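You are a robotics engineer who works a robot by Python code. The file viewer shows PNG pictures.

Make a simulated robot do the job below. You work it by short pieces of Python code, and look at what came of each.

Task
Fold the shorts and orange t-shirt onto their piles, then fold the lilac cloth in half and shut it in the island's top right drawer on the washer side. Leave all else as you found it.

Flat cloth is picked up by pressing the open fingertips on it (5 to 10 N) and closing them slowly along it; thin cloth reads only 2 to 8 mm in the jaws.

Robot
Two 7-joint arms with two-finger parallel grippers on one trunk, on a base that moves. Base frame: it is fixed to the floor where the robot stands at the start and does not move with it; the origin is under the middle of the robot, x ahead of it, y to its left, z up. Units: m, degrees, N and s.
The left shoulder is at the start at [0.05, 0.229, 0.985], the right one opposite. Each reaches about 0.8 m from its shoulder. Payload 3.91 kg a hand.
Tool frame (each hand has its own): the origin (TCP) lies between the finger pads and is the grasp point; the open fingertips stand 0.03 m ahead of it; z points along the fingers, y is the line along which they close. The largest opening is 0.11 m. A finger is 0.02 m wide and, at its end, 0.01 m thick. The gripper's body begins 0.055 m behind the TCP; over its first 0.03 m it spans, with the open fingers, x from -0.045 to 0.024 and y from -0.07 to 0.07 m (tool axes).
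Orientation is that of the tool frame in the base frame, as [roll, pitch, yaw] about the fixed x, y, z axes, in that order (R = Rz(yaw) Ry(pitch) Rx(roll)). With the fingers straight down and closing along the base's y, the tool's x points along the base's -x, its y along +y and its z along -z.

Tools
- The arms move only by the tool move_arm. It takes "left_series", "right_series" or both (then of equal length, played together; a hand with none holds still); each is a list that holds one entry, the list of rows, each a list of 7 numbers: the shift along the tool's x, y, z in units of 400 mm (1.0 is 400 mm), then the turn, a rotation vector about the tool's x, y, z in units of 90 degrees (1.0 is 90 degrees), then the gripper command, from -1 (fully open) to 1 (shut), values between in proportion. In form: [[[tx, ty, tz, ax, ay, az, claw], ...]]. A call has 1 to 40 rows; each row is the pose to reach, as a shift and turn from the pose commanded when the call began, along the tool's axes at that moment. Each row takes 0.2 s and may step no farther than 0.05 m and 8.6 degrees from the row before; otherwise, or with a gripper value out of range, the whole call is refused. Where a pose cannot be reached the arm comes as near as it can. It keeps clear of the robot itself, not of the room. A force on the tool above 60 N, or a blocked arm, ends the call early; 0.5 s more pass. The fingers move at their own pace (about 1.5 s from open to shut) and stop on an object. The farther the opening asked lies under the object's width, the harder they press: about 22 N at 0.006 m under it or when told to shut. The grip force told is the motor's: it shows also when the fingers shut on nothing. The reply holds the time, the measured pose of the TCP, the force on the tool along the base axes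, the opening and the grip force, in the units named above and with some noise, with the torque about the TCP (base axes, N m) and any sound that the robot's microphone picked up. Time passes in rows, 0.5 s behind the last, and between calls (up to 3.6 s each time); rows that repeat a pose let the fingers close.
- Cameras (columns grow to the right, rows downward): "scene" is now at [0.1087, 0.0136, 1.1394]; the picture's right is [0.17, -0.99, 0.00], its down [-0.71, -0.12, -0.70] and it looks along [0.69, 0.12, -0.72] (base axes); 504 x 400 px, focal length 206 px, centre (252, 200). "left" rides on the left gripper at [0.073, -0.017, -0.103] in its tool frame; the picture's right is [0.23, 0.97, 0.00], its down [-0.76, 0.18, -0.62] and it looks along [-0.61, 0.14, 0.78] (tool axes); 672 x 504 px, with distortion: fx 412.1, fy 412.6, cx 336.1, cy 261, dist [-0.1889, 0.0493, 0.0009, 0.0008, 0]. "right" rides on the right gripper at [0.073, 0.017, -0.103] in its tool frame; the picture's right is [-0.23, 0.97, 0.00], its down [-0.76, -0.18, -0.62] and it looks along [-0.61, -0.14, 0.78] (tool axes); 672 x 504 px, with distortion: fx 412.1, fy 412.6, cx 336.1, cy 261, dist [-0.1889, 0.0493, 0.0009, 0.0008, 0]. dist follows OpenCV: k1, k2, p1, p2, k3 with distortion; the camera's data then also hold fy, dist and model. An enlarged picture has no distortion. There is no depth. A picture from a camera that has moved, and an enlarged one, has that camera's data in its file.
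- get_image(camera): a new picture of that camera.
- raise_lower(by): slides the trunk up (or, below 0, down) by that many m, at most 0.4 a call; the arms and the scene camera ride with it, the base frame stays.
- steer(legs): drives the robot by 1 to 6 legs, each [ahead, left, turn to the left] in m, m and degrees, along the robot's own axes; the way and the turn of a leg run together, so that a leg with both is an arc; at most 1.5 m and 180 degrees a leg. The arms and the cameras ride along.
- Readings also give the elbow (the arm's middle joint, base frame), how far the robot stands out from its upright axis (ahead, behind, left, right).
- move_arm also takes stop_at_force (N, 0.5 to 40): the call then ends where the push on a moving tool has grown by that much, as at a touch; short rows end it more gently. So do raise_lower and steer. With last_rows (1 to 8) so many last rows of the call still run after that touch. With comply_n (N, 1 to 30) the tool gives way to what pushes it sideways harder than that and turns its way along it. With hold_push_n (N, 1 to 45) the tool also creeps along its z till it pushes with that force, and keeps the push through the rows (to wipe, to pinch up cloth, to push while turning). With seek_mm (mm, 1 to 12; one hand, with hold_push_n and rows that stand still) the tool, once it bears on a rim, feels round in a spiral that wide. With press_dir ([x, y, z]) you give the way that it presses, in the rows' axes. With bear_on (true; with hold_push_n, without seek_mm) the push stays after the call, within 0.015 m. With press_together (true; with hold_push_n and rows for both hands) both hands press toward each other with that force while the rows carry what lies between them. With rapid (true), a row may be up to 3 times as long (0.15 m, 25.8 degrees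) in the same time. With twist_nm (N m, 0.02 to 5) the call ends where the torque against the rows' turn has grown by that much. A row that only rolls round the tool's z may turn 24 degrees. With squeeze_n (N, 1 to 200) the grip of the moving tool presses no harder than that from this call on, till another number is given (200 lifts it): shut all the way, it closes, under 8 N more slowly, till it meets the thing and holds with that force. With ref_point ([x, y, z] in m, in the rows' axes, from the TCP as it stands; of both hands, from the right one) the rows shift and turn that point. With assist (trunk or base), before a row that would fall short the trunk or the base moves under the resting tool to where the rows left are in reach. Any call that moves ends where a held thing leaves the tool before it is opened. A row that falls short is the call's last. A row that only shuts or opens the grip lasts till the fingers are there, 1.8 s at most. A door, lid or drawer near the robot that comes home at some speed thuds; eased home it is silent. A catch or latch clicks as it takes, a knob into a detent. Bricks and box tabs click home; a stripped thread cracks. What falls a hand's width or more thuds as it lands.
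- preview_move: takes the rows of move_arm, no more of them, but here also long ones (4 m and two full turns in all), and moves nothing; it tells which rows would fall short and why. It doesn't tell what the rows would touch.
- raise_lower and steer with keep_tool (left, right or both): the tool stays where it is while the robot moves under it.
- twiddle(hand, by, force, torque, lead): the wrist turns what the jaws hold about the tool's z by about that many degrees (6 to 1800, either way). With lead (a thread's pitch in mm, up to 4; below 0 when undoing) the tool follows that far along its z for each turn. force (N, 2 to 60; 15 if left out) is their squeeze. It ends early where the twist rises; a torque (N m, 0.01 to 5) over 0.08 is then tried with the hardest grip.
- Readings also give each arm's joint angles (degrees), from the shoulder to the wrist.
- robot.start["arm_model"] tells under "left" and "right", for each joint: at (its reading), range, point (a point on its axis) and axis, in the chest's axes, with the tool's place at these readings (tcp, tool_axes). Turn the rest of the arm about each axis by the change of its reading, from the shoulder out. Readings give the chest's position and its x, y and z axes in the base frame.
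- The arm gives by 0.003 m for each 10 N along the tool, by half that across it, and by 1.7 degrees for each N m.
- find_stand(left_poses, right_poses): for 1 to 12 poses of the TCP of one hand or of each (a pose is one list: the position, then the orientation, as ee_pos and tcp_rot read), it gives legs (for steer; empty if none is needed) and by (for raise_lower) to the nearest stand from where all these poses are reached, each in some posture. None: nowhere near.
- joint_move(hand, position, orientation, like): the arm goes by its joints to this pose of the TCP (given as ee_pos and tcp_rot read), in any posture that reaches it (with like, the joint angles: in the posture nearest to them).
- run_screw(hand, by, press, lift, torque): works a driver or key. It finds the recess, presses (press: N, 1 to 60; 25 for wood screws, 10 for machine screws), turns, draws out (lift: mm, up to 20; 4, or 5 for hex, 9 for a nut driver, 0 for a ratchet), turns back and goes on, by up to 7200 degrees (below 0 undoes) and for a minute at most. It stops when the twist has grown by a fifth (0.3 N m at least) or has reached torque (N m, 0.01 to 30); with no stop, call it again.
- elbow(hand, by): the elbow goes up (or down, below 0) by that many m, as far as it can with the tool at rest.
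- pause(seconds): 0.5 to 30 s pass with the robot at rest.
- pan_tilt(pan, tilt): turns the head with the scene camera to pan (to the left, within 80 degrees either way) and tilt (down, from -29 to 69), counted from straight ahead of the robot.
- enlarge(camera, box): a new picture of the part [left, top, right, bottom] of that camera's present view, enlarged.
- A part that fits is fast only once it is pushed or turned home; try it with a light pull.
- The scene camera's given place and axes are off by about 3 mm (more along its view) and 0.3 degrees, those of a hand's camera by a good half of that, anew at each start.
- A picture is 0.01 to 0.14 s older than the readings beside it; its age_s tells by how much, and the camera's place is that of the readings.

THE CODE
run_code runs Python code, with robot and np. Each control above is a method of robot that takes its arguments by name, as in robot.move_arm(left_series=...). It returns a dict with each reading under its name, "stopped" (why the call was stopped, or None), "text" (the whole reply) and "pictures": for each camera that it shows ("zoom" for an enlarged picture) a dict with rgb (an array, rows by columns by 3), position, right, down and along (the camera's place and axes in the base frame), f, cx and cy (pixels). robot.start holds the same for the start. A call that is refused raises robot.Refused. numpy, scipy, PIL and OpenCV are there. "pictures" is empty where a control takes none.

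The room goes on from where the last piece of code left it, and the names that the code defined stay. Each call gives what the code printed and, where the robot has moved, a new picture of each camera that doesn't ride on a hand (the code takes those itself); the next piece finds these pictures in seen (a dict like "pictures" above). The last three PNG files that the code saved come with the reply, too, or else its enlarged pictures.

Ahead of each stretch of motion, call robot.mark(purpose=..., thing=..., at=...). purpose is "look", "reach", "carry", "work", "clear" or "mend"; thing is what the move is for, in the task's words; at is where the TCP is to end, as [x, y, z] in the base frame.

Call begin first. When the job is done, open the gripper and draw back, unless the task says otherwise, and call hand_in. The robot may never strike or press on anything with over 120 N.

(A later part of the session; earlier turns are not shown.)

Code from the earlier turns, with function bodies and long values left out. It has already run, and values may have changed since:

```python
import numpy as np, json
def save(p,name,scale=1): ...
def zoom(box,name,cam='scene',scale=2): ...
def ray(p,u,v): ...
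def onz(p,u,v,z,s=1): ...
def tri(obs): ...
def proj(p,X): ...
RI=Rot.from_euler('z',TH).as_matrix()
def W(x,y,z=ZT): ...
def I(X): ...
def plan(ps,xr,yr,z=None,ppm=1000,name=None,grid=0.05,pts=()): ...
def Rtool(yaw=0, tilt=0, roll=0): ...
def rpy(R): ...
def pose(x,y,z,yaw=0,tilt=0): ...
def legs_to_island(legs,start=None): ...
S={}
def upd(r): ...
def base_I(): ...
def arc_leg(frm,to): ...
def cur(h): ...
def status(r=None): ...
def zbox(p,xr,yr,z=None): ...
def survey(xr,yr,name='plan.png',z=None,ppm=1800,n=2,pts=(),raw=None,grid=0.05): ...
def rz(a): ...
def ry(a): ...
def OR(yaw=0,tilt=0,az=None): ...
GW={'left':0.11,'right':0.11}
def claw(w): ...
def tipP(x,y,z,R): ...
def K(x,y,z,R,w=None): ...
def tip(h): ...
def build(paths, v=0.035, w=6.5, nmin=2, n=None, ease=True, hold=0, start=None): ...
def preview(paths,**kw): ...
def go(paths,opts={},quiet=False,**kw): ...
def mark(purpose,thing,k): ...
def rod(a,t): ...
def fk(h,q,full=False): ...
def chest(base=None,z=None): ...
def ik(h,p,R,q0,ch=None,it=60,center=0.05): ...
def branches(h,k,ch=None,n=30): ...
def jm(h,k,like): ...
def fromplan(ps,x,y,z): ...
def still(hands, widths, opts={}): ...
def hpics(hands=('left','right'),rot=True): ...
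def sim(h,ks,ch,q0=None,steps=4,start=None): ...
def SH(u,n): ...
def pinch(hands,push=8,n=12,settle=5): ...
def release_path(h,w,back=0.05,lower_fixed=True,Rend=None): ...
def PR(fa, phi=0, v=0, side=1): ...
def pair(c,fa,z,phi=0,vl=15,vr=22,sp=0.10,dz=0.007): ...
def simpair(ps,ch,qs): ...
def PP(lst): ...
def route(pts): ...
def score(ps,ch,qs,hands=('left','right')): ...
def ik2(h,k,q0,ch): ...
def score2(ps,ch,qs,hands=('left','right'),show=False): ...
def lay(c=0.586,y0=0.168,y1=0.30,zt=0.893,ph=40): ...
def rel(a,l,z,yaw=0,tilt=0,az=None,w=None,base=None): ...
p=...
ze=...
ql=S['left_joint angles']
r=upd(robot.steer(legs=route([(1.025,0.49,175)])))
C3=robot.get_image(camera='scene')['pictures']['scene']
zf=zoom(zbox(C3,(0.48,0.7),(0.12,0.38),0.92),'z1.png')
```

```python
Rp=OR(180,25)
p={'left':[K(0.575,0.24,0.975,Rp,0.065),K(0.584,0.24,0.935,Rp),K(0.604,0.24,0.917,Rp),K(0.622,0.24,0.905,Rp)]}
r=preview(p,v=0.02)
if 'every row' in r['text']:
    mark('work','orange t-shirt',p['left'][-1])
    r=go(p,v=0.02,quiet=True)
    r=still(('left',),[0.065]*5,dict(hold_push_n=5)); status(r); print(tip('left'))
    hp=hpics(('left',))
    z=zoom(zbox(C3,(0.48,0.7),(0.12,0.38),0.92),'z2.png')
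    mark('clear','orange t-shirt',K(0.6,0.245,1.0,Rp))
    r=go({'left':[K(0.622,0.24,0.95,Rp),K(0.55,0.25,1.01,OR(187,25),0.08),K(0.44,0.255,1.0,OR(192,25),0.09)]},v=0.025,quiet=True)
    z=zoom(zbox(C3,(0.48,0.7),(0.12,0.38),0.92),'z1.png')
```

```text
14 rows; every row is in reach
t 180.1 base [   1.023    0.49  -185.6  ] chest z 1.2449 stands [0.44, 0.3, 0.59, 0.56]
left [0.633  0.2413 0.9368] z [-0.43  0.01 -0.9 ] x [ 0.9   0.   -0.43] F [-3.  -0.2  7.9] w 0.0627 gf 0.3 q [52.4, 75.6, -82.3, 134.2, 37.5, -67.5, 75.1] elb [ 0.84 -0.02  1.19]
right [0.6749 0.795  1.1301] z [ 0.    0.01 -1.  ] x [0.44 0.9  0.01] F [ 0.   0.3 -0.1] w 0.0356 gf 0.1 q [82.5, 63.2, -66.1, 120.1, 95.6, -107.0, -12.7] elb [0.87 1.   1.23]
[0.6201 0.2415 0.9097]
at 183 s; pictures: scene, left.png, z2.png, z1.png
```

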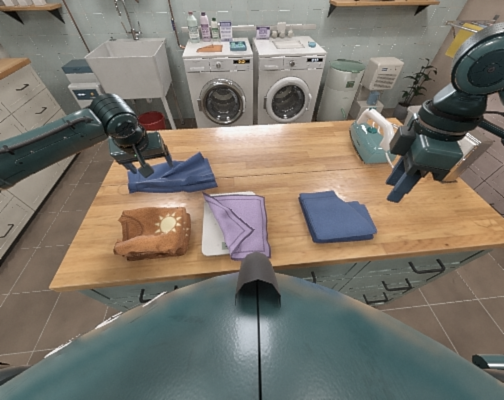

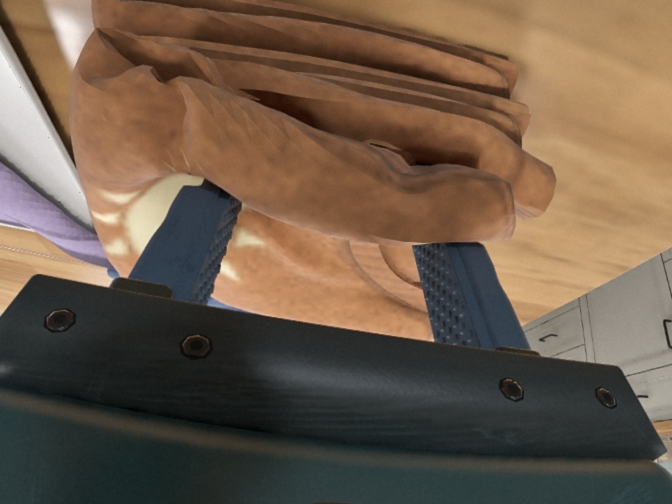

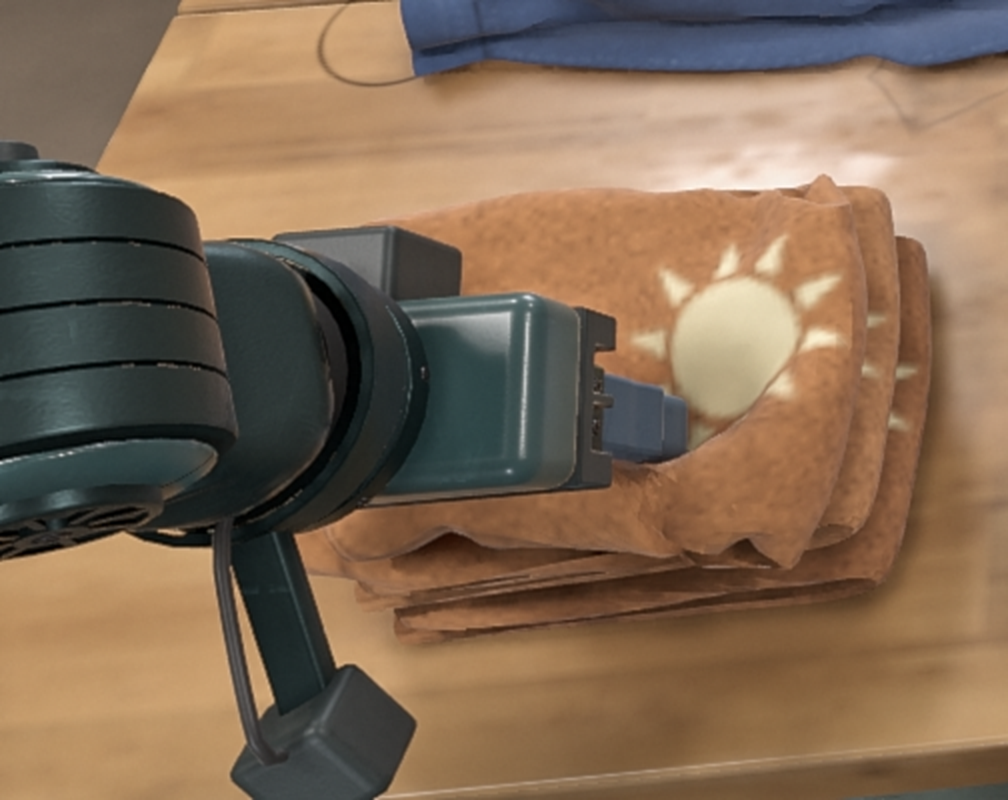

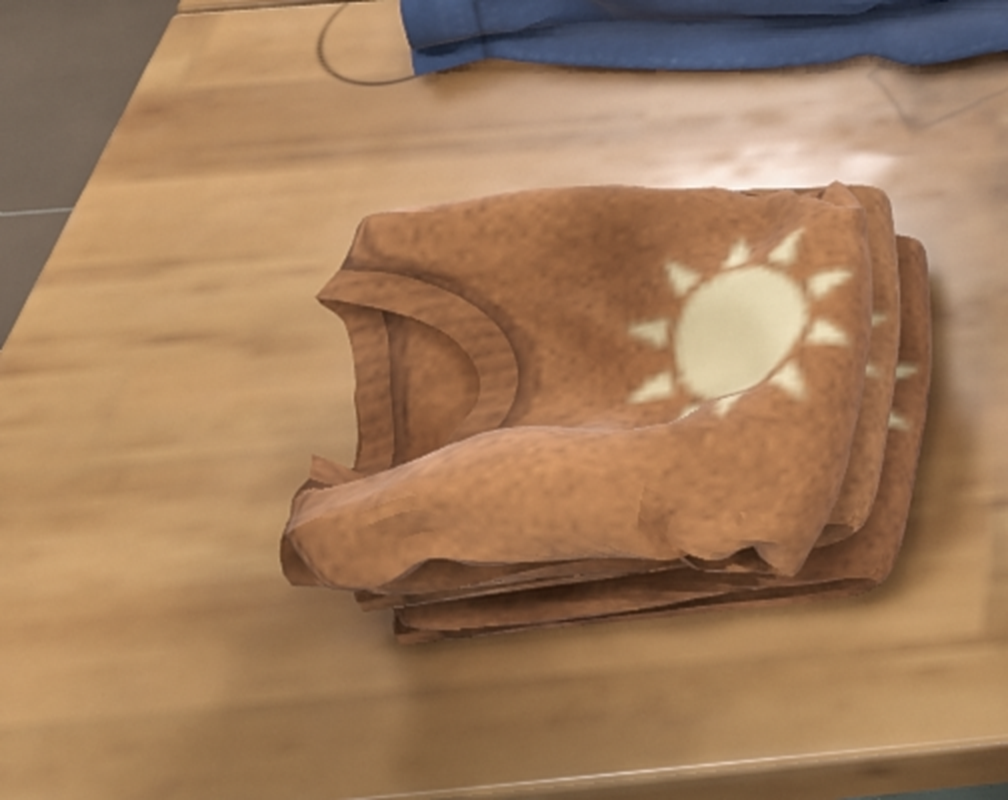

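```python
Rp=OR(180,12)
p={'left':[K(0.58,0.245,1.0,OR(184,18),0.07),K(0.641,0.238,0.965,Rp,0.06),K(0.643,0.238,0.912,Rp)]}
r=preview(p,v=0.025)
if 'every row' in r['text']:
    mark('work','orange t-shirt',p['left'][-1])
    r=go(p,v=0.025,quiet=True)
    r=still(('left',),[0.06]*6,dict(hold_push_n=7)); status(r); print(tip('left'))
    hp=hpics(('left',))
    mark('reach','shorts',K(0.40,0.255,0.96,Rp))
    r=go({'left':[K(0.642,0.238,0.96,Rp),K(0.55,0.25,1.01,OR(187,20),0.08),K(0.42,0.255,0.98,OR(194,27),0.09)]},v=0.03,quiet=True)
    zg=zoom(zbox(C3,(0.48,0.7),(0.12,0.38),0.92),'z1.png')
    hs=robot.get_image(camera='left')['pictures']['left']; save(hs,'left2.png')
```

```text
12 rows; every row is in reach
t 187.4 base [   1.023    0.49  -185.6  ] chest z 1.2455 stands [0.44, 0.3, 0.58, 0.56]
left [0.6494 0.2391 0.9395] z [-0.21  0.   -0.98] x [ 0.98  0.01 -0.21] F [ 0.2 -1.5  6.7] w 0.0598 gf 0.1 q [52.8, 74.1, -76.8, 131.1, 55.9, -74.2, 66.6] elb [ 0.84 -0.02  1.19]
right [0.6752 0.7946 1.1302] z [ 0.    0.01 -1.  ] x [0.44 0.9  0.01] F [-0.1  0.1  0. ] w 0.0356 gf 0.0 q [82.4, 63.2, -66.1, 120.2, 95.6, -106.9, -12.7] elb [0.87 1.   1.23]
[0.643  0.2391 0.9102]
at 190 s; pictures: scene, left.png, z1.png, left2.png
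```

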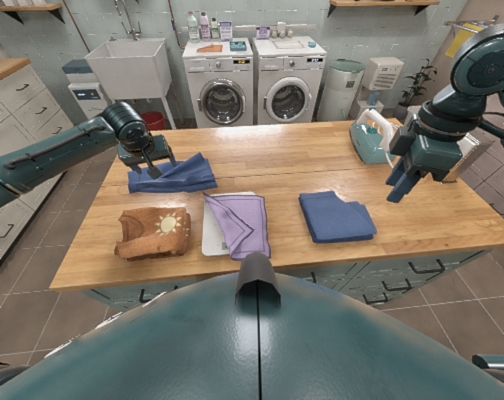

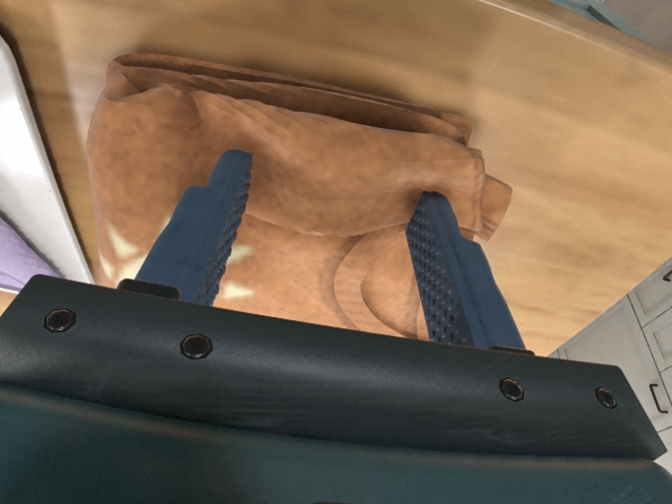

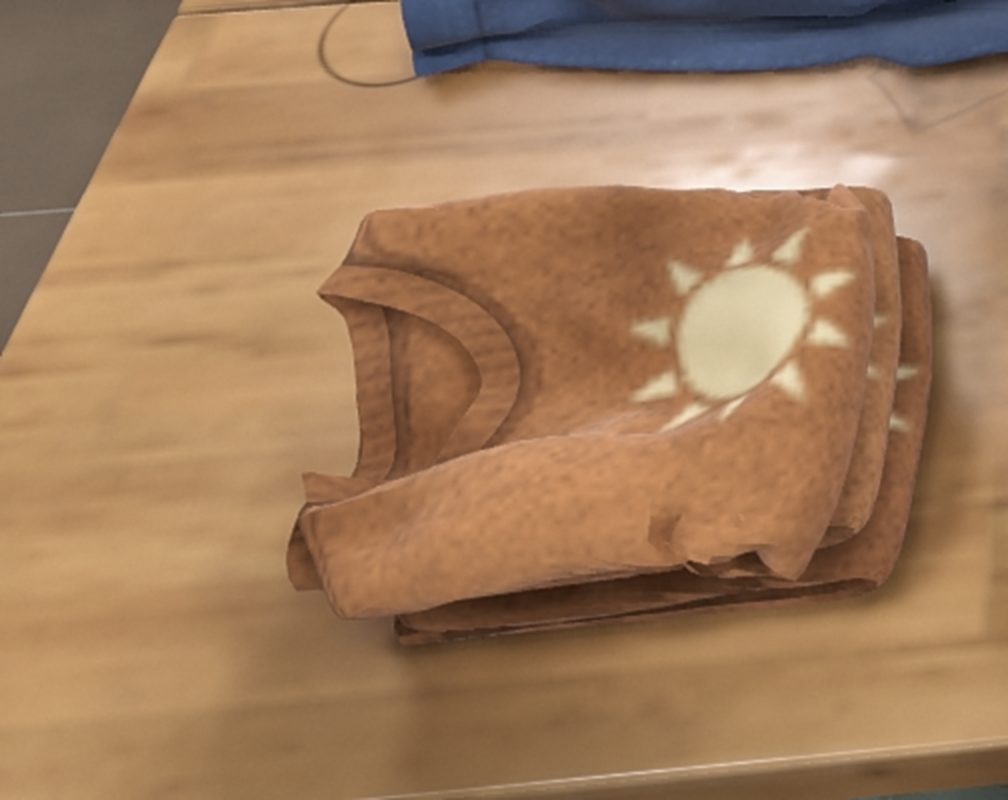

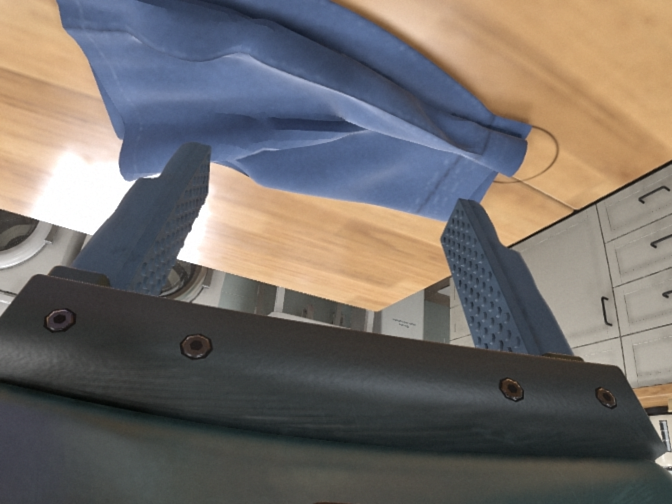

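```python
Rf=OR(92,6,180)
p={'left':[K(0.385,0.225,0.93,Rf,0.042)]}
r=preview(p)
if 'every row' in r['text']:
    mark('mend','shorts',K(0.385,0.225,0.876,Rf))
    r=go(p,hold=1)
    hp=hpics(('left',))
    zh=zoom(zbox(C3,(0.22,0.46),(0.06,0.44),0.87),'z1.png')
```

```text
19 rows; every row is in reach
t 194.4 base [   1.023    0.49  -185.6  ] chest z 1.245 stands [0.66, 0.3, 0.47, 0.56]
left [0.3885 0.2245 0.9599] z [-0.11 -0.   -0.99] x [ 0.04 -1.   -0.  ] F [-0.3 -0.5  0.2] w 0.042 gf 0.0 q [74.1, 38.2, -78.2, 58.3, 75.8, -79.4, -62.5] elb [0.69 0.12 1.18]
right [0.6747 0.7946 1.1301] z [ 0.    0.01 -1.  ] x [0.44 0.9  0.01] F [0.2 0.3 0. ] w 0.0356 gf 0.0 q [82.5, 63.2, -66.1, 120.1, 95.6, -107.0, -12.7] elb [0.87 1.   1.23]
at 194 s; pictures: scene, left.png, z1.png
```

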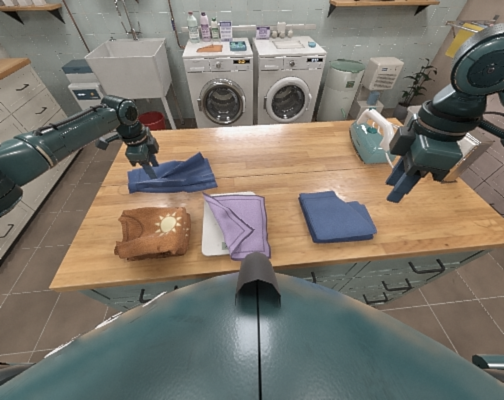

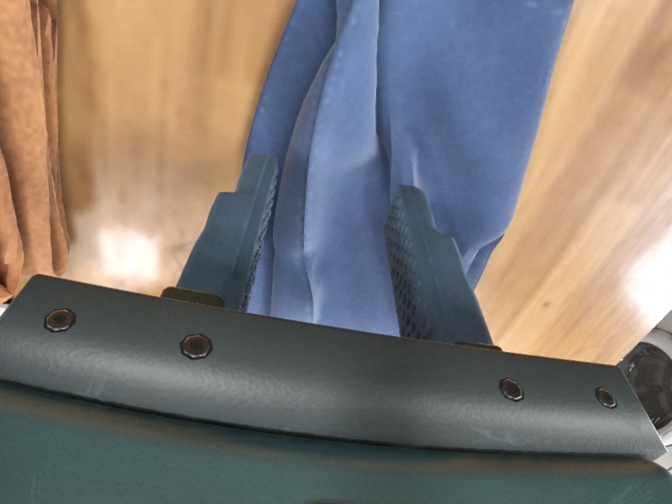

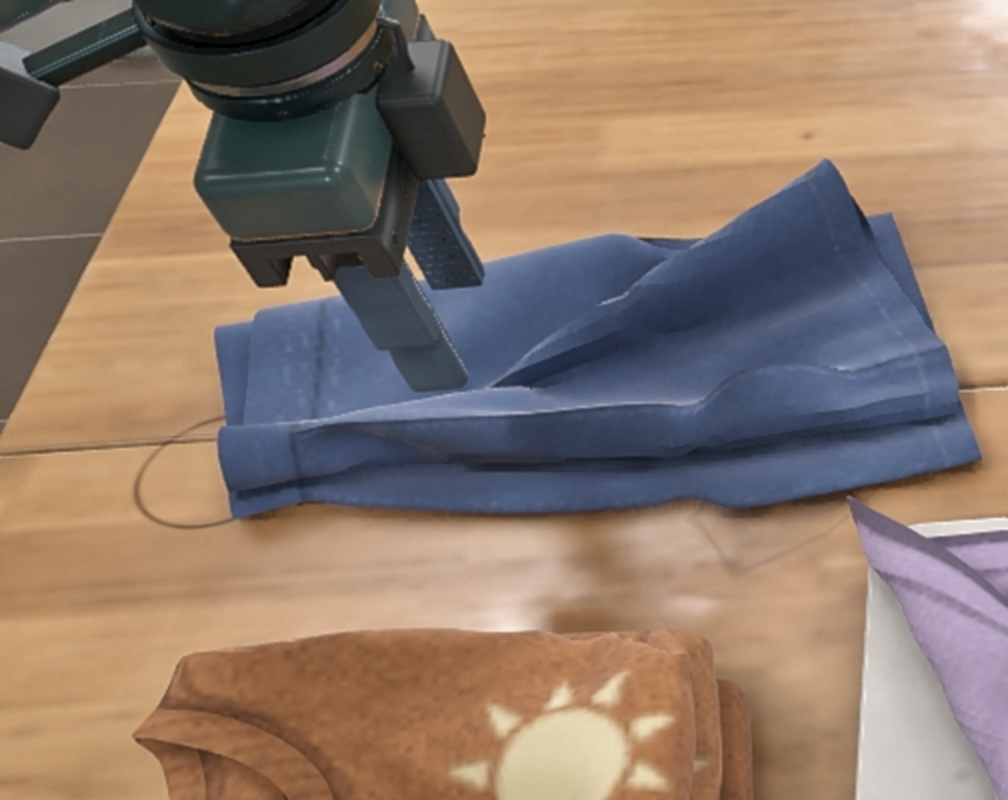

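```python
for z_ in (0.88,0.887,0.894):
    print(z_,[I(onz(hp['left'],*uv,z_))[:2].round(3) for uv in((322,90),(308,150),(304,210))],[I(onz(zh,*uv,z_,2))[:2].round(3) for uv in((450,418),(540,412),(640,406))])
print('wrap',I(onz(hp['left'],284,180,0.866)),'bottom edge',I(onz(hp['left'],252,130,0.86)),'valley',I(onz(hp['left'],383,140,0.868)))
```

```text
0.88 [array([0.392, 0.203]), array([0.392, 0.232]), array([0.386, 0.265])] [array([0.376, 0.213]), array([0.376, 0.249]), array([0.376, 0.29 ])]
0.887 [array([0.393, 0.201]), array([0.393, 0.229]), array([0.387, 0.261])] [array([0.383, 0.217]), array([0.383, 0.253]), array([0.384, 0.293])]
0.894 [array([0.394, 0.199]), array([0.394, 0.226]), array([0.389, 0.257])] [array([0.39 , 0.221]), array([0.39 , 0.256]), array([0.391, 0.296])]
wrap [0.398  0.2577 0.866 ] bottom edge [0.4188 0.2358 0.86  ] valley [0.3539 0.2237 0.868 ]
at 194 s; pictures: none, as the robot has not moved
```

```python
mark('mend','shorts',K(0.404,0.228,0.875,Rf))
r=go({'left':[K(0.390,0.228,0.879,Rf)]},v=0.02,quiet=True)
r=still(('left',),[0.0]); status(r)
if S['left_gripper_width']>0.001:
    r=go({'left':[K(0.385,0.228,0.915,OR(94,10,180)),K(0.368,0.226,0.955,OR(96,16,180))]},v=0.015,hold=1)
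    hp=hpics(('left',))
    zh=zoom(zbox(C3,(0.18,0.46),(0.06,0.44),0.88),'z1.png')
```

```text
t 196.3 base [   1.023    0.49  -185.6  ] chest z 1.2454 stands [0.66, 0.3, 0.46, 0.56]
left [0.3933 0.2281 0.9086] z [-0.11 -0.   -0.99] x [ 0.04 -1.   -0.  ] F [-0.3 -0.5  0.6] w 0.0024 gf 22.0 q [70.0, 36.4, -80.4, 55.5, 75.4, -73.3, -62.6] elb [0.69 0.12 1.16]
right [0.6748 0.7946 1.1301] z [ 0.    0.01 -1.  ] x [0.44 0.9  0.01] F [ 0.1  0.3 -0.1] w 0.0356 gf 0.1 q [82.4, 63.2, -66.1, 120.1, 95.6, -107.0, -12.7] elb [0.87 1.   1.23]
t 198.0 base [   1.023    0.49  -185.6  ] chest z 1.2454 stands [0.66, 0.3, 0.49, 0.56]
left [0.3759 0.2262 0.9846] z [-0.27 -0.   -0.96] x [ 0.1  -0.99 -0.02] F [-0.6 -0.2  0. ] w 0.0024 gf 21.8 q [74.6, 42.4, -77.5, 67.1, 70.5, -73.8, -53.0] elb [0.7  0.1  1.19]
right [0.6748 0.7946 1.1301] z [ 0.    0.01 -1.  ] x [0.44 0.9  0.01] F [ 0.   0.4 -0.1] w 0.0356 gf 0.1 q [82.4, 63.2, -66.1, 120.1, 95.6, -107.0, -12.7] elb [0.87 1.   1.23]
at 199 s; pictures: scene, left.png, z1.png
```

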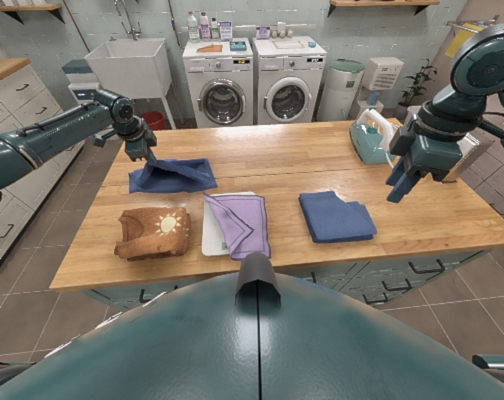

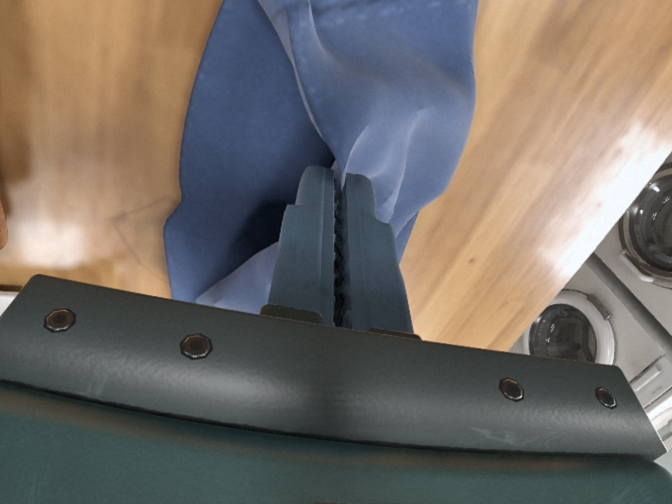

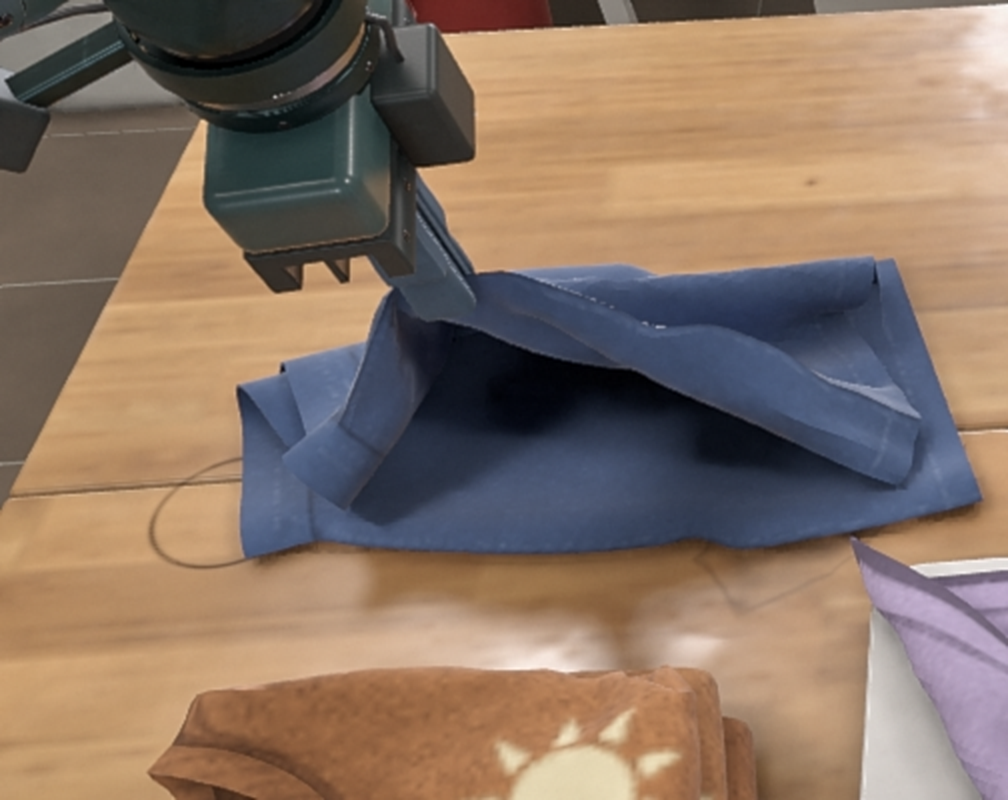

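```python
Rg=OR(94,25,180)
mark('mend','shorts',K(0.408,0.228,0.874,Rg))
r=go({'left':[K(0.398,0.227,0.925,OR(95,21,180)),K(0.411,0.228,0.893,Rg),K(0.410,0.228,0.874,Rg)]},v=0.012)
hp=hpics(('left',))
zh=zoom(zbox(C3,(0.18,0.46),(0.06,0.44),0.88),'z1.png')
```

```text
t 201.1 base [   1.023    0.49  -185.6  ] chest z 1.245 stands [0.6, 0.3, 0.52, 0.56]
left [0.4228 0.2276 0.9002] z [-0.42  0.   -0.91] x [ 0.06 -1.   -0.03] F [-0.5 -0.6  0.7] w 0.0024 gf 21.8 q [63.7, 50.7, -82.5, 83.4, 56.6, -56.9, -39.3] elb [0.74 0.06 1.15]
right [0.6747 0.7945 1.1301] z [ 0.    0.01 -1.  ] x [0.44 0.9  0.01] F [-0.   0.5 -0.1] w 0.0356 gf 0.1 q [82.5, 63.2, -66.1, 120.1, 95.6, -107.0, -12.7] elb [0.87 1.   1.23]
at 201 s; pictures: scene, left.png, z1.png
```

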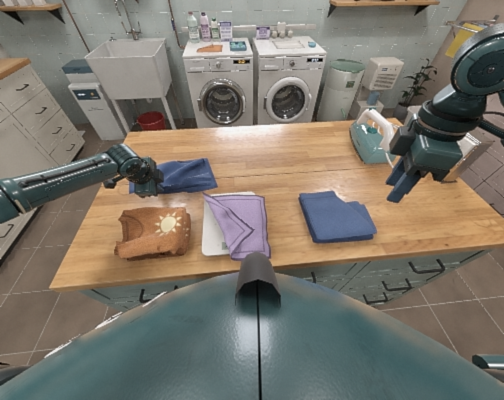

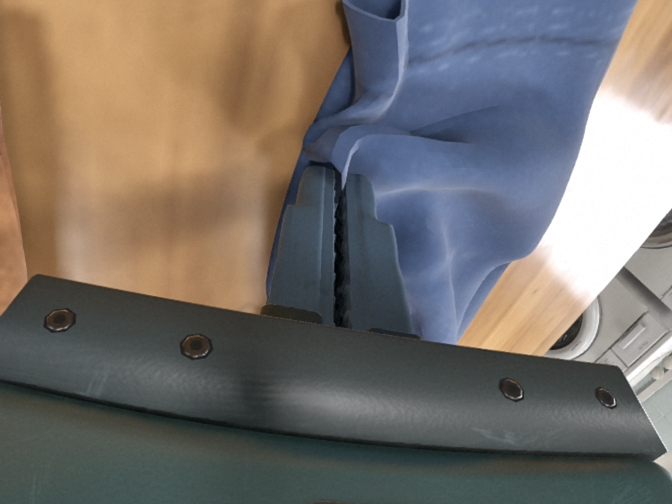

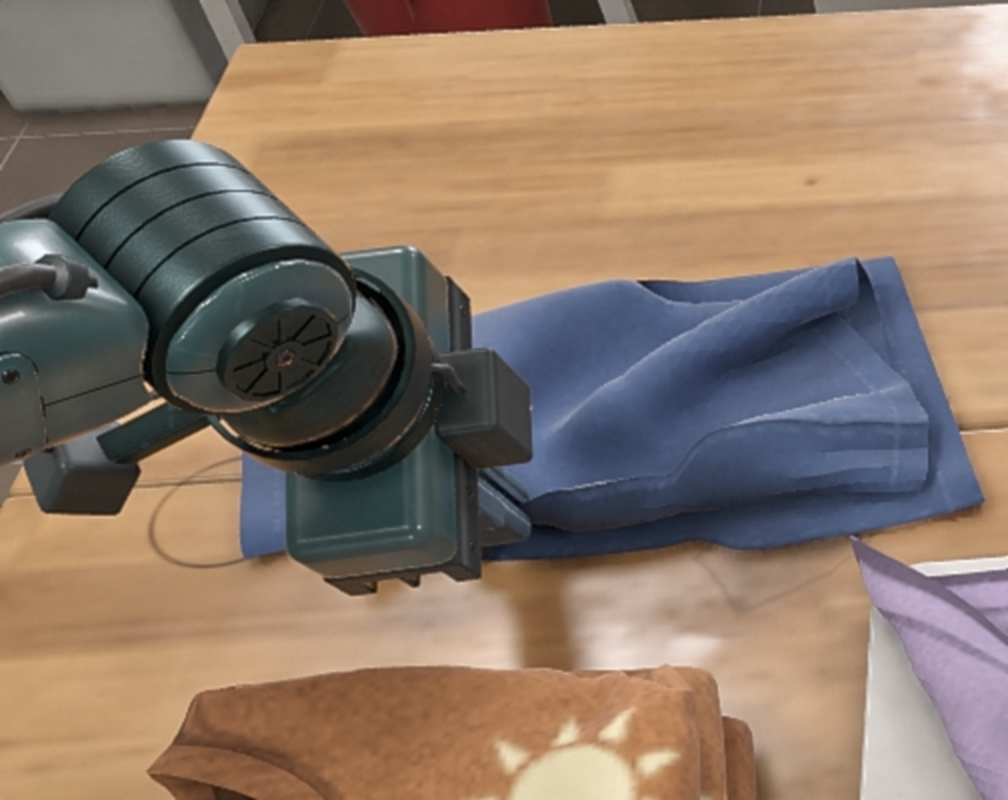

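```python
mark('mend','shorts',K(0.413,0.248,0.874,Rg))
r=go({'left':[K(0.414,0.238,0.879,Rg),K(0.414,0.249,0.874,Rg)]},v=0.008,quiet=True)
hp=hpics(('left',))
GW['left']=S['left_gripper_width']
r=go({'left':release_path('left',0.022)[:1]},n=2,hold=1,quiet=True)
mark('reach','shorts',K(0.38,0.25,0.96,Rg))
r=go({'left':[K(0.425,0.249,0.90,Rg),K(0.42,0.25,0.95,OR(120,24,185),0.05),K(0.40,0.25,0.985,OR(194,26),0.11)]},v=0.03)
hs=robot.get_image(camera='left')['pictures']['left']; save(hs,'left2.png')
zh=zoom(zbox(C3,(0.18,0.46),(0.06,0.44),0.88),'z1.png')
```

```text
t 207.4 base [   1.023    0.49  -185.6  ] chest z 1.2445 stands [0.63, 0.3, 0.51, 0.56]
left [0.4131 0.2536 1.011 ] z [-0.42 -0.11 -0.9 ] x [ 0.87  0.22 -0.44] F [-0.3 -0.2  0.4] w 0.11 gf 0.0 q [65.5, 46.0, -65.5, 89.3, 50.9, -82.5, 59.1] elb [0.72 0.08 1.16]
right [0.6748 0.7944 1.1301] z [ 0.    0.01 -1.  ] x [0.44 0.9  0.01] F [-0.   0.5  0. ] w 0.0356 gf 0.1 q [82.5, 63.2, -66.0, 120.1, 95.7, -107.1, -12.7] elb [0.87 1.   1.23]
at 207 s; pictures: scene, left.png, left2.png, z1.png
```

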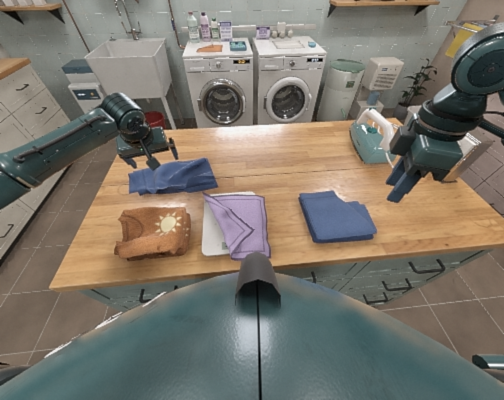

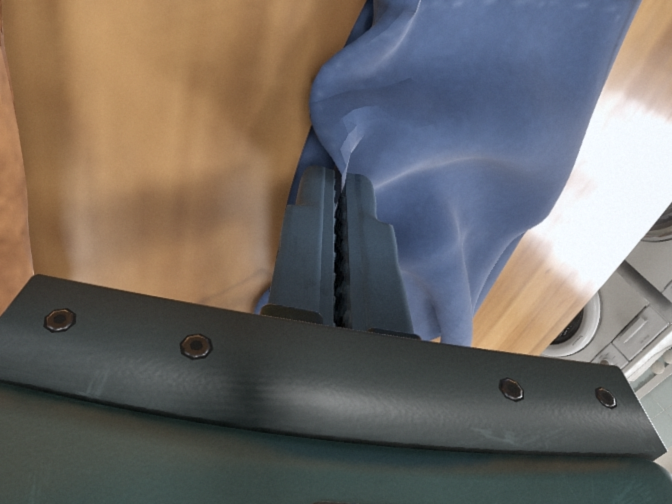

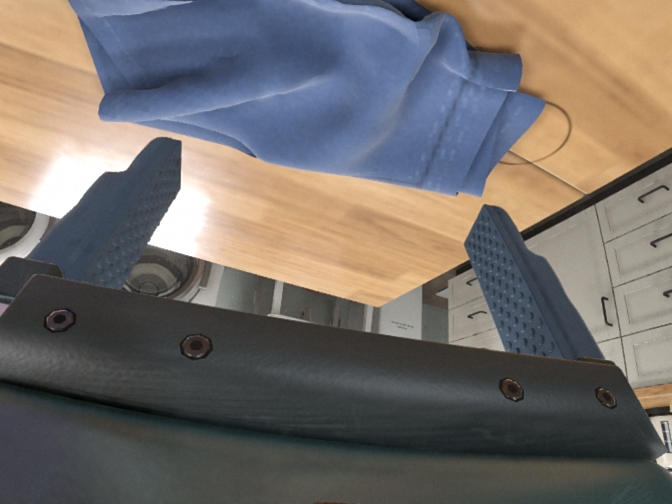

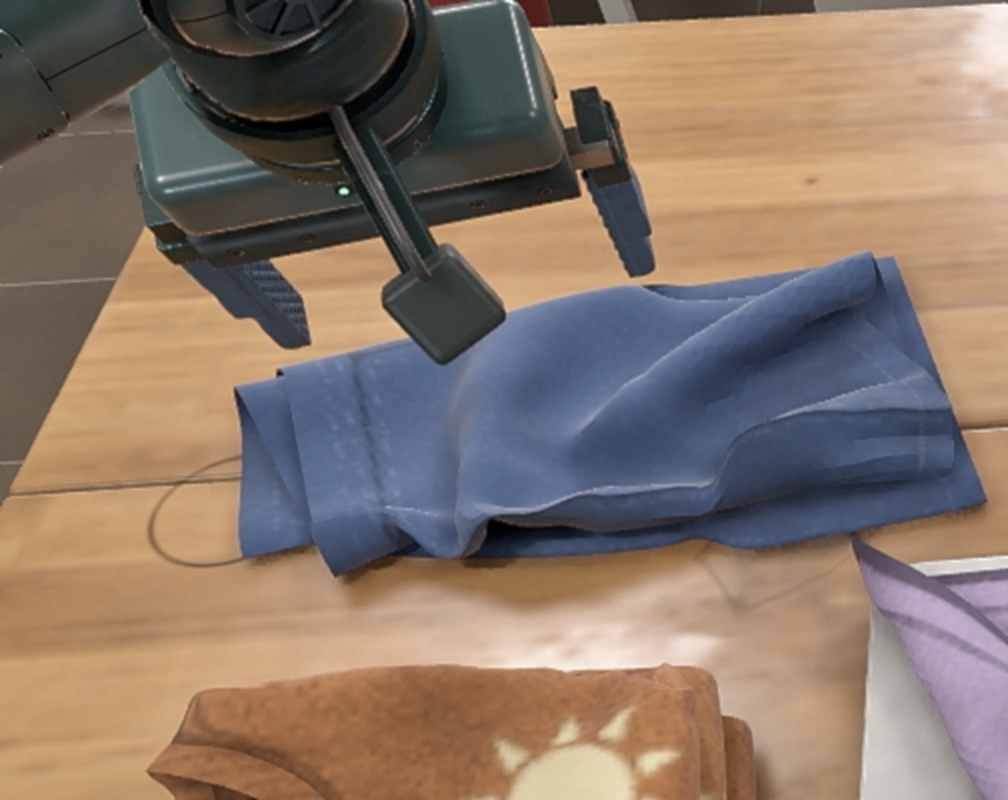

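```python
plan([zh],(0.2,0.46),(0.05,0.46),z=0.864,ppm=2400,name='p1.png')
plan([hs],(0.2,0.46),(0.05,0.46),z=0.864,ppm=2400,name='p2.png')
PP3=survey((0.43,0.72),(0.64,0.96),z=0.895,ppm=2800,n=1)
zi=zoom(zbox(C3,(0.46,0.7),(0.66,0.92),0.88),'tmp.jpg')
```

```text
at 207 s; pictures: p1.png, p2.png, plan.png
```

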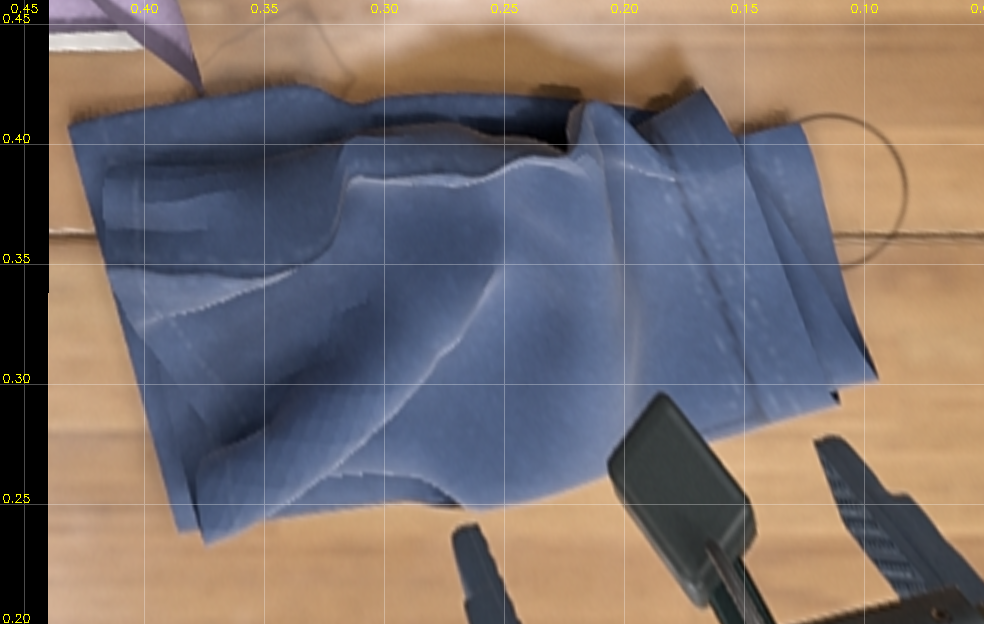

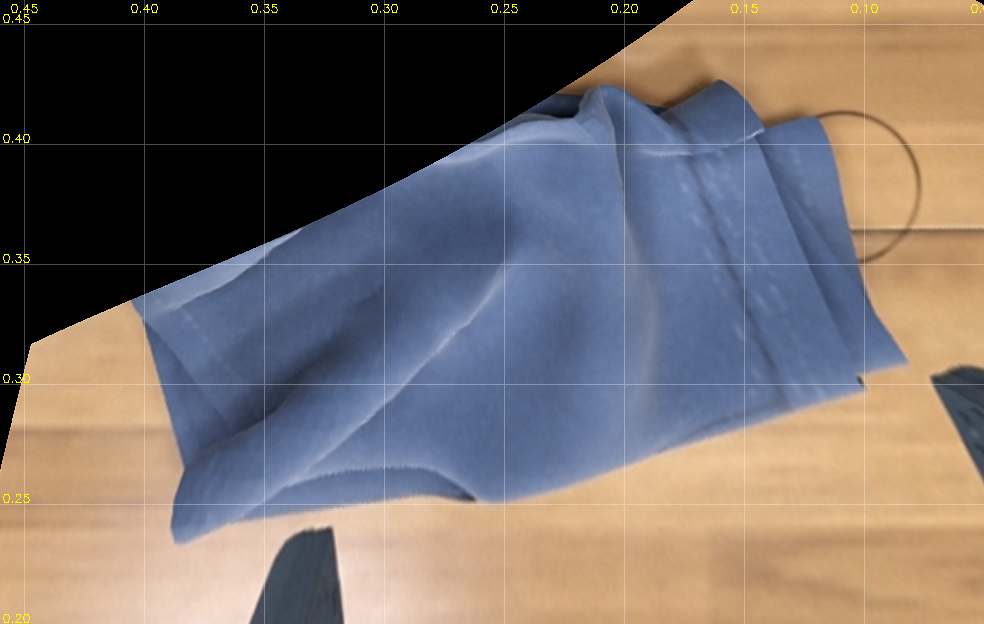

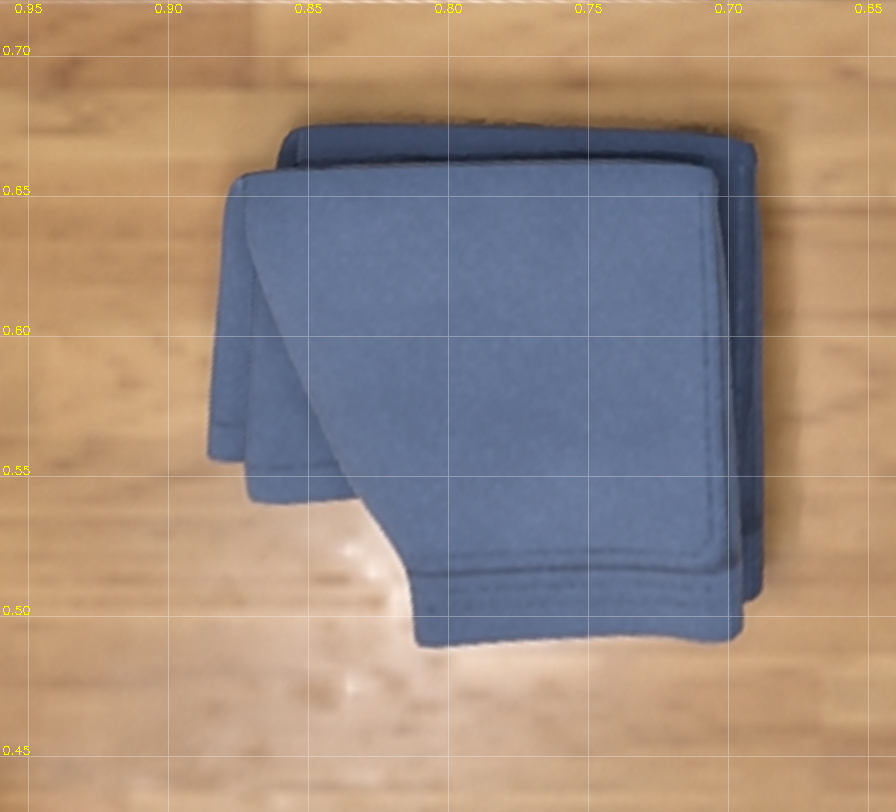

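```python
Rs=OR(195,22)
p={'left':[K(0.345,0.266,0.91,Rs,0.10),K(0.334,0.265,0.869,Rs)]}
r=preview(p,v=0.02)
if 'every row' in r['text']:
    mark('work','shorts',p['left'][-1])
    r=go(p,v=0.02,hold=1,quiet=True)
    M0=RI.T@np.array(S['left_moment'])
    r=still(('left',),[0.10]*6,dict(hold_push_n=10)); status(r); print(tip('left'),RI.T@np.array(S['left_moment'])-M0)
    hp=hpics(('left',))
```

```text
8 rows; every row is in reach
t 210.9 base [   1.023    0.49  -185.6  ] chest z 1.2454 stands [0.7, 0.3, 0.41, 0.57]
left [0.3397 0.2676 0.8892] z [-0.36 -0.1  -0.93] x [ 0.9   0.24 -0.38] F [2.6 0.2 8.9] w 0.0999 gf 1.1 q [63.1, 25.9, -68.7, 48.4, 50.4, -64.3, 45.5] elb [0.68 0.17 1.12]
right [0.676  0.7952 1.1303] z [ 0.    0.01 -1.  ] x [0.44 0.9  0.01] F [-0.2  0.3 -0.2] w 0.0356 gf 0.0 q [82.5, 63.2, -66.1, 120.1, 95.6, -107.0, -12.7] elb [0.87 1.   1.23]
[0.3288 0.2646 0.8614] [-0.1822 -0.0608  0.05  ]
at 211 s; pictures: scene, left.png
```

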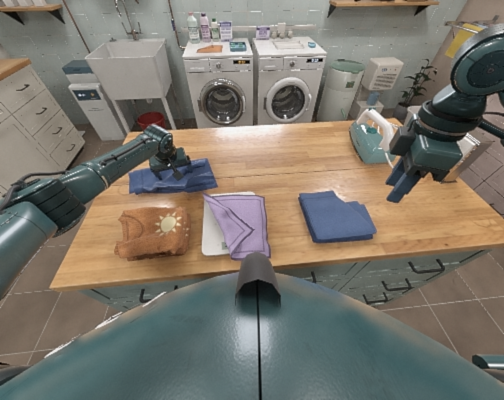

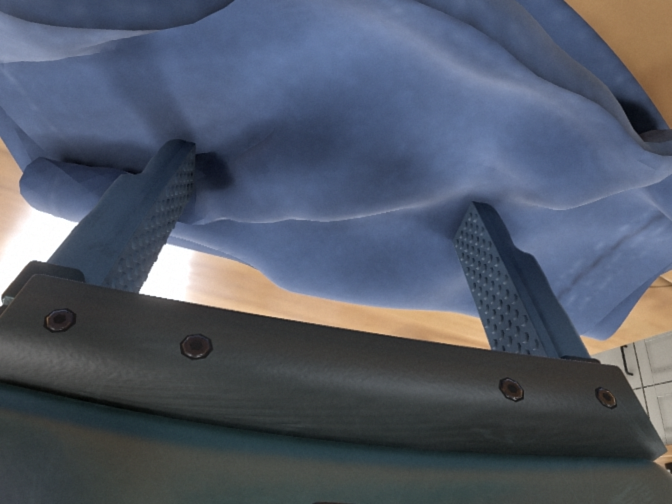

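```python
r=pinch(('left',),push=10,n=9,settle=0); status(r)
hp=hpics(('left',))
zh=zoom(zbox(C3,(0.18,0.46),(0.06,0.44),0.88),'z1.png')
```

```text
t 215.7 base [   1.023    0.49  -185.6  ] chest z 1.2453 stands [0.69, 0.3, 0.41, 0.57]
left [0.337  0.269  0.8905] z [-0.38 -0.09 -0.92] x [ 0.89  0.24 -0.39] F [-0.8  0.6 11.9] w 0.0108 gf 20.6 q [62.9, 26.0, -68.2, 48.6, 50.1, -63.4, 45.4] elb [0.68 0.17 1.12]
right [0.6759 0.7953 1.1304] z [ 0.    0.01 -1.  ] x [0.44 0.9  0.01] F [ 0.   0.3 -0.4] w 0.0356 gf 0.2 q [82.5, 63.2, -66.1, 120.1, 95.6, -107.0, -12.7] elb [0.87 1.   1.23]
at 216 s; pictures: scene, left.png, z1.png
```

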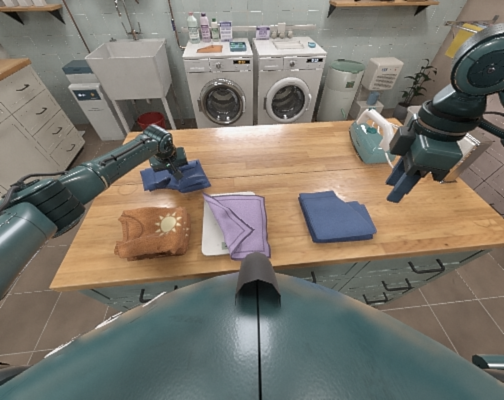

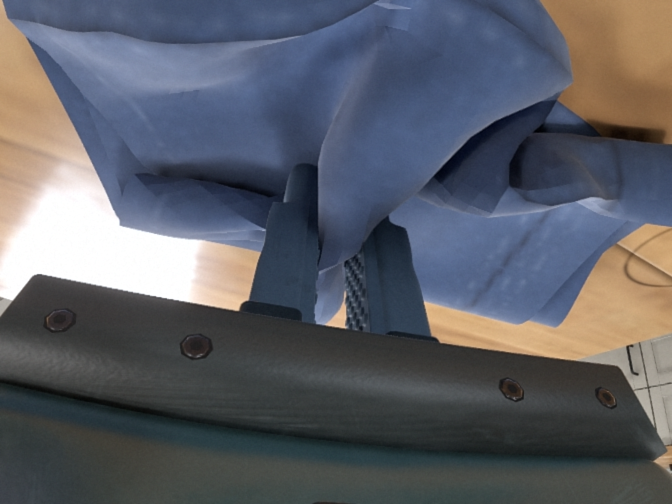

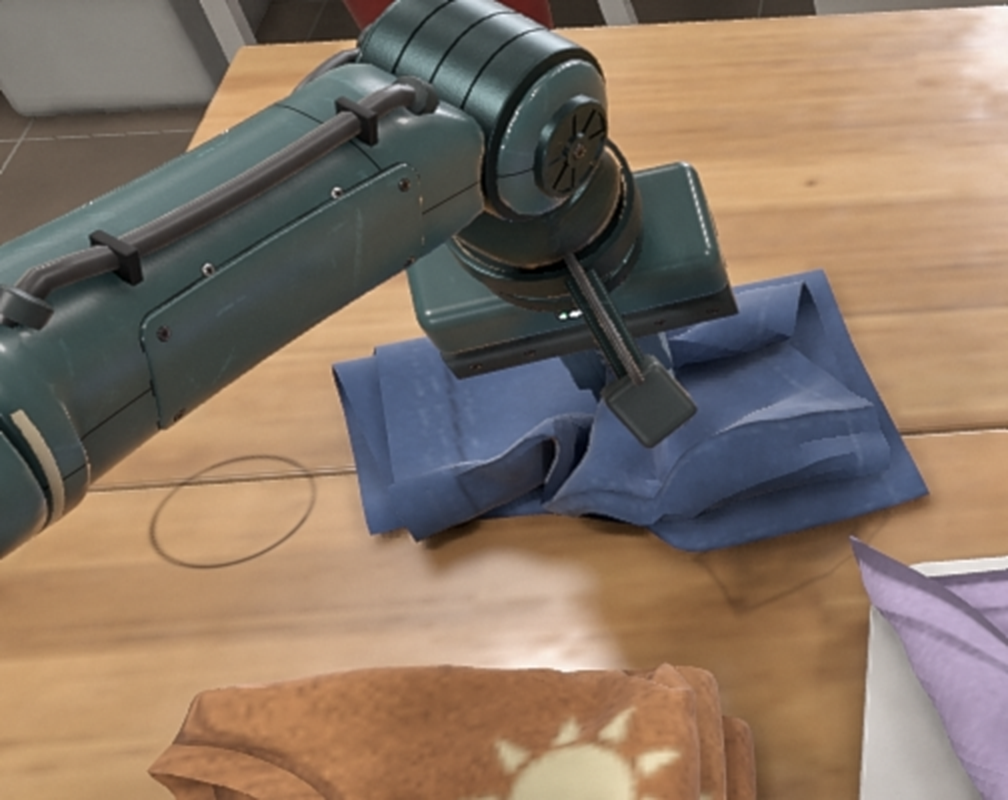

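```python
p={'left':[K(0.33,0.265,0.92,Rs),K(0.34,0.27,1.0,Rs),K(0.37,0.30,1.07,Rs)]}
mark('carry','shorts',p['left'][-1])
r=go(p,v=0.022,hold=1)
hp=hpics(('left',))
z=zoom([120,90,230,200],'z1.png')
```

```text
t 218.6 base [   1.023    0.49  -185.6  ] chest z 1.2452 stands [0.65, 0.3, 0.46, 0.56]
left [0.3798 0.3027 1.0903] z [-0.35 -0.1  -0.93] x [ 0.9   0.24 -0.36] F [-0.4 -0.2 -1. ] w 0.0095 gf 16.8 q [76.7, 33.2, -63.0, 75.1, 55.5, -93.9, 54.7] elb [0.67 0.14 1.19]
right [0.6746 0.7947 1.1303] z [ 0.    0.01 -1.  ] x [0.44 0.9  0.01] F [0.1 0.3 0. ] w 0.0356 gf 0.1 q [82.5, 63.2, -66.1, 120.1, 95.6, -107.0, -12.7] elb [0.87 1.   1.23]
at 219 s; pictures: scene, left.png, z1.png
```

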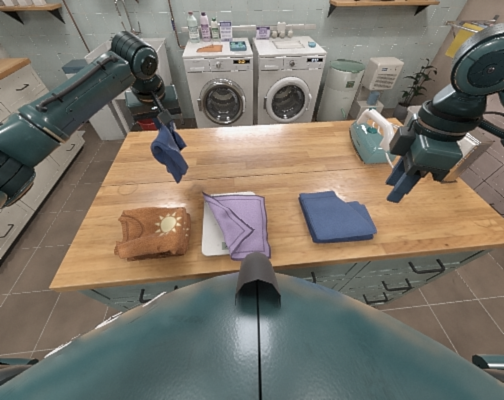

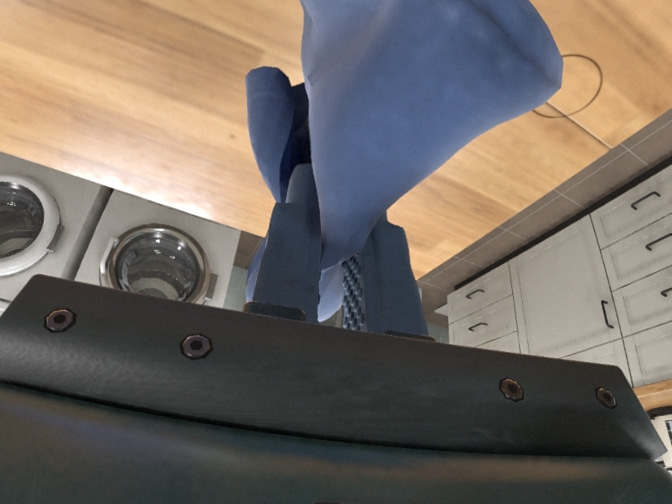

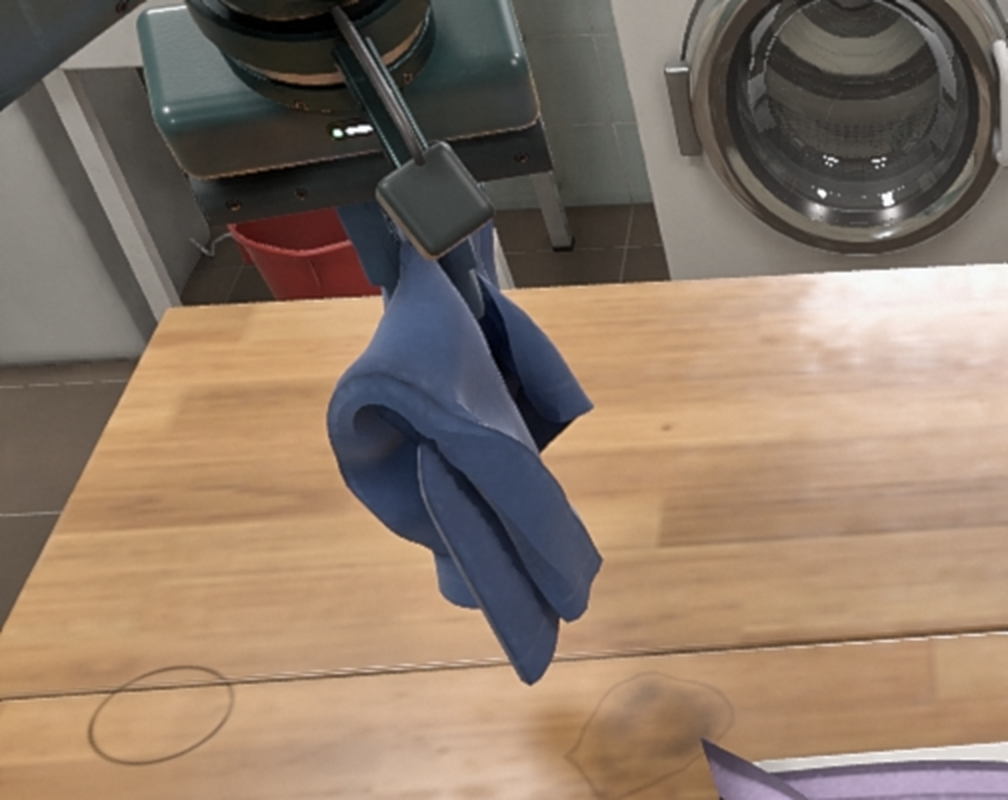

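```python
b=base_I()
def HS(x,y,z,phi=0,yaw=0,v=22,w=None): return K(x,y,z,PR(-90+yaw,phi,v,1),w)
print((RI.T@PR(-90,30,22,1)).round(2))
tb=(1.09,0.80,180)
k=rel(0.585,0.02,1.115); q=I(k[0])
p={'left':[HS(q[0],q[1],1.115,8,yaw=b[2]-180+360 if b[2]<0 else b[2]-180)]}
r=preview(p)
if 'every row' in r['text']:
    mark('carry','shorts',HS(0.505,0.78,1.115))
    r=go(p,w=6,quiet=True)
    r=upd(robot.steer(legs=route([tb]))); status(r)
    hp=hpics(('left',))
    C4=robot.get_image(camera='scene')['pictures']['scene']
    zj=zoom([195,95,325,245],'z1.png')
```

```text
[[-0.19 -0.87 -0.46]
 [-0.93  0.    0.37]
 [-0.32  0.5  -0.8 ]]
20 rows; every row is in reach
t 229.8 base [   1.088    0.802 -180.1  ] chest z 1.2454 stands [0.63, 0.3, 0.37, 0.57]
left [0.5073 0.7696 1.142 ] z [-0.12  0.37 -0.92] x [-0.05 -0.93 -0.36] F [-0.  -0.3 -0.5] w 0.0092 gf 17.1 q [83.1, 15.9, -62.9, 67.6, 82.6, -89.3, -42.8] elb [0.74 0.5  1.22]
right [0.7113 1.0708 1.1299] z [ 0.    0.01 -1.  ] x [0.35 0.94 0.01] F [-0.1  0.5 -0.1] w 0.0356 gf 0.0 q [82.4, 63.2, -66.1, 120.2, 95.6, -106.9, -12.7] elb [0.88 1.3  1.23]
at 231 s; pictures: scene, left.png, z1.png
```

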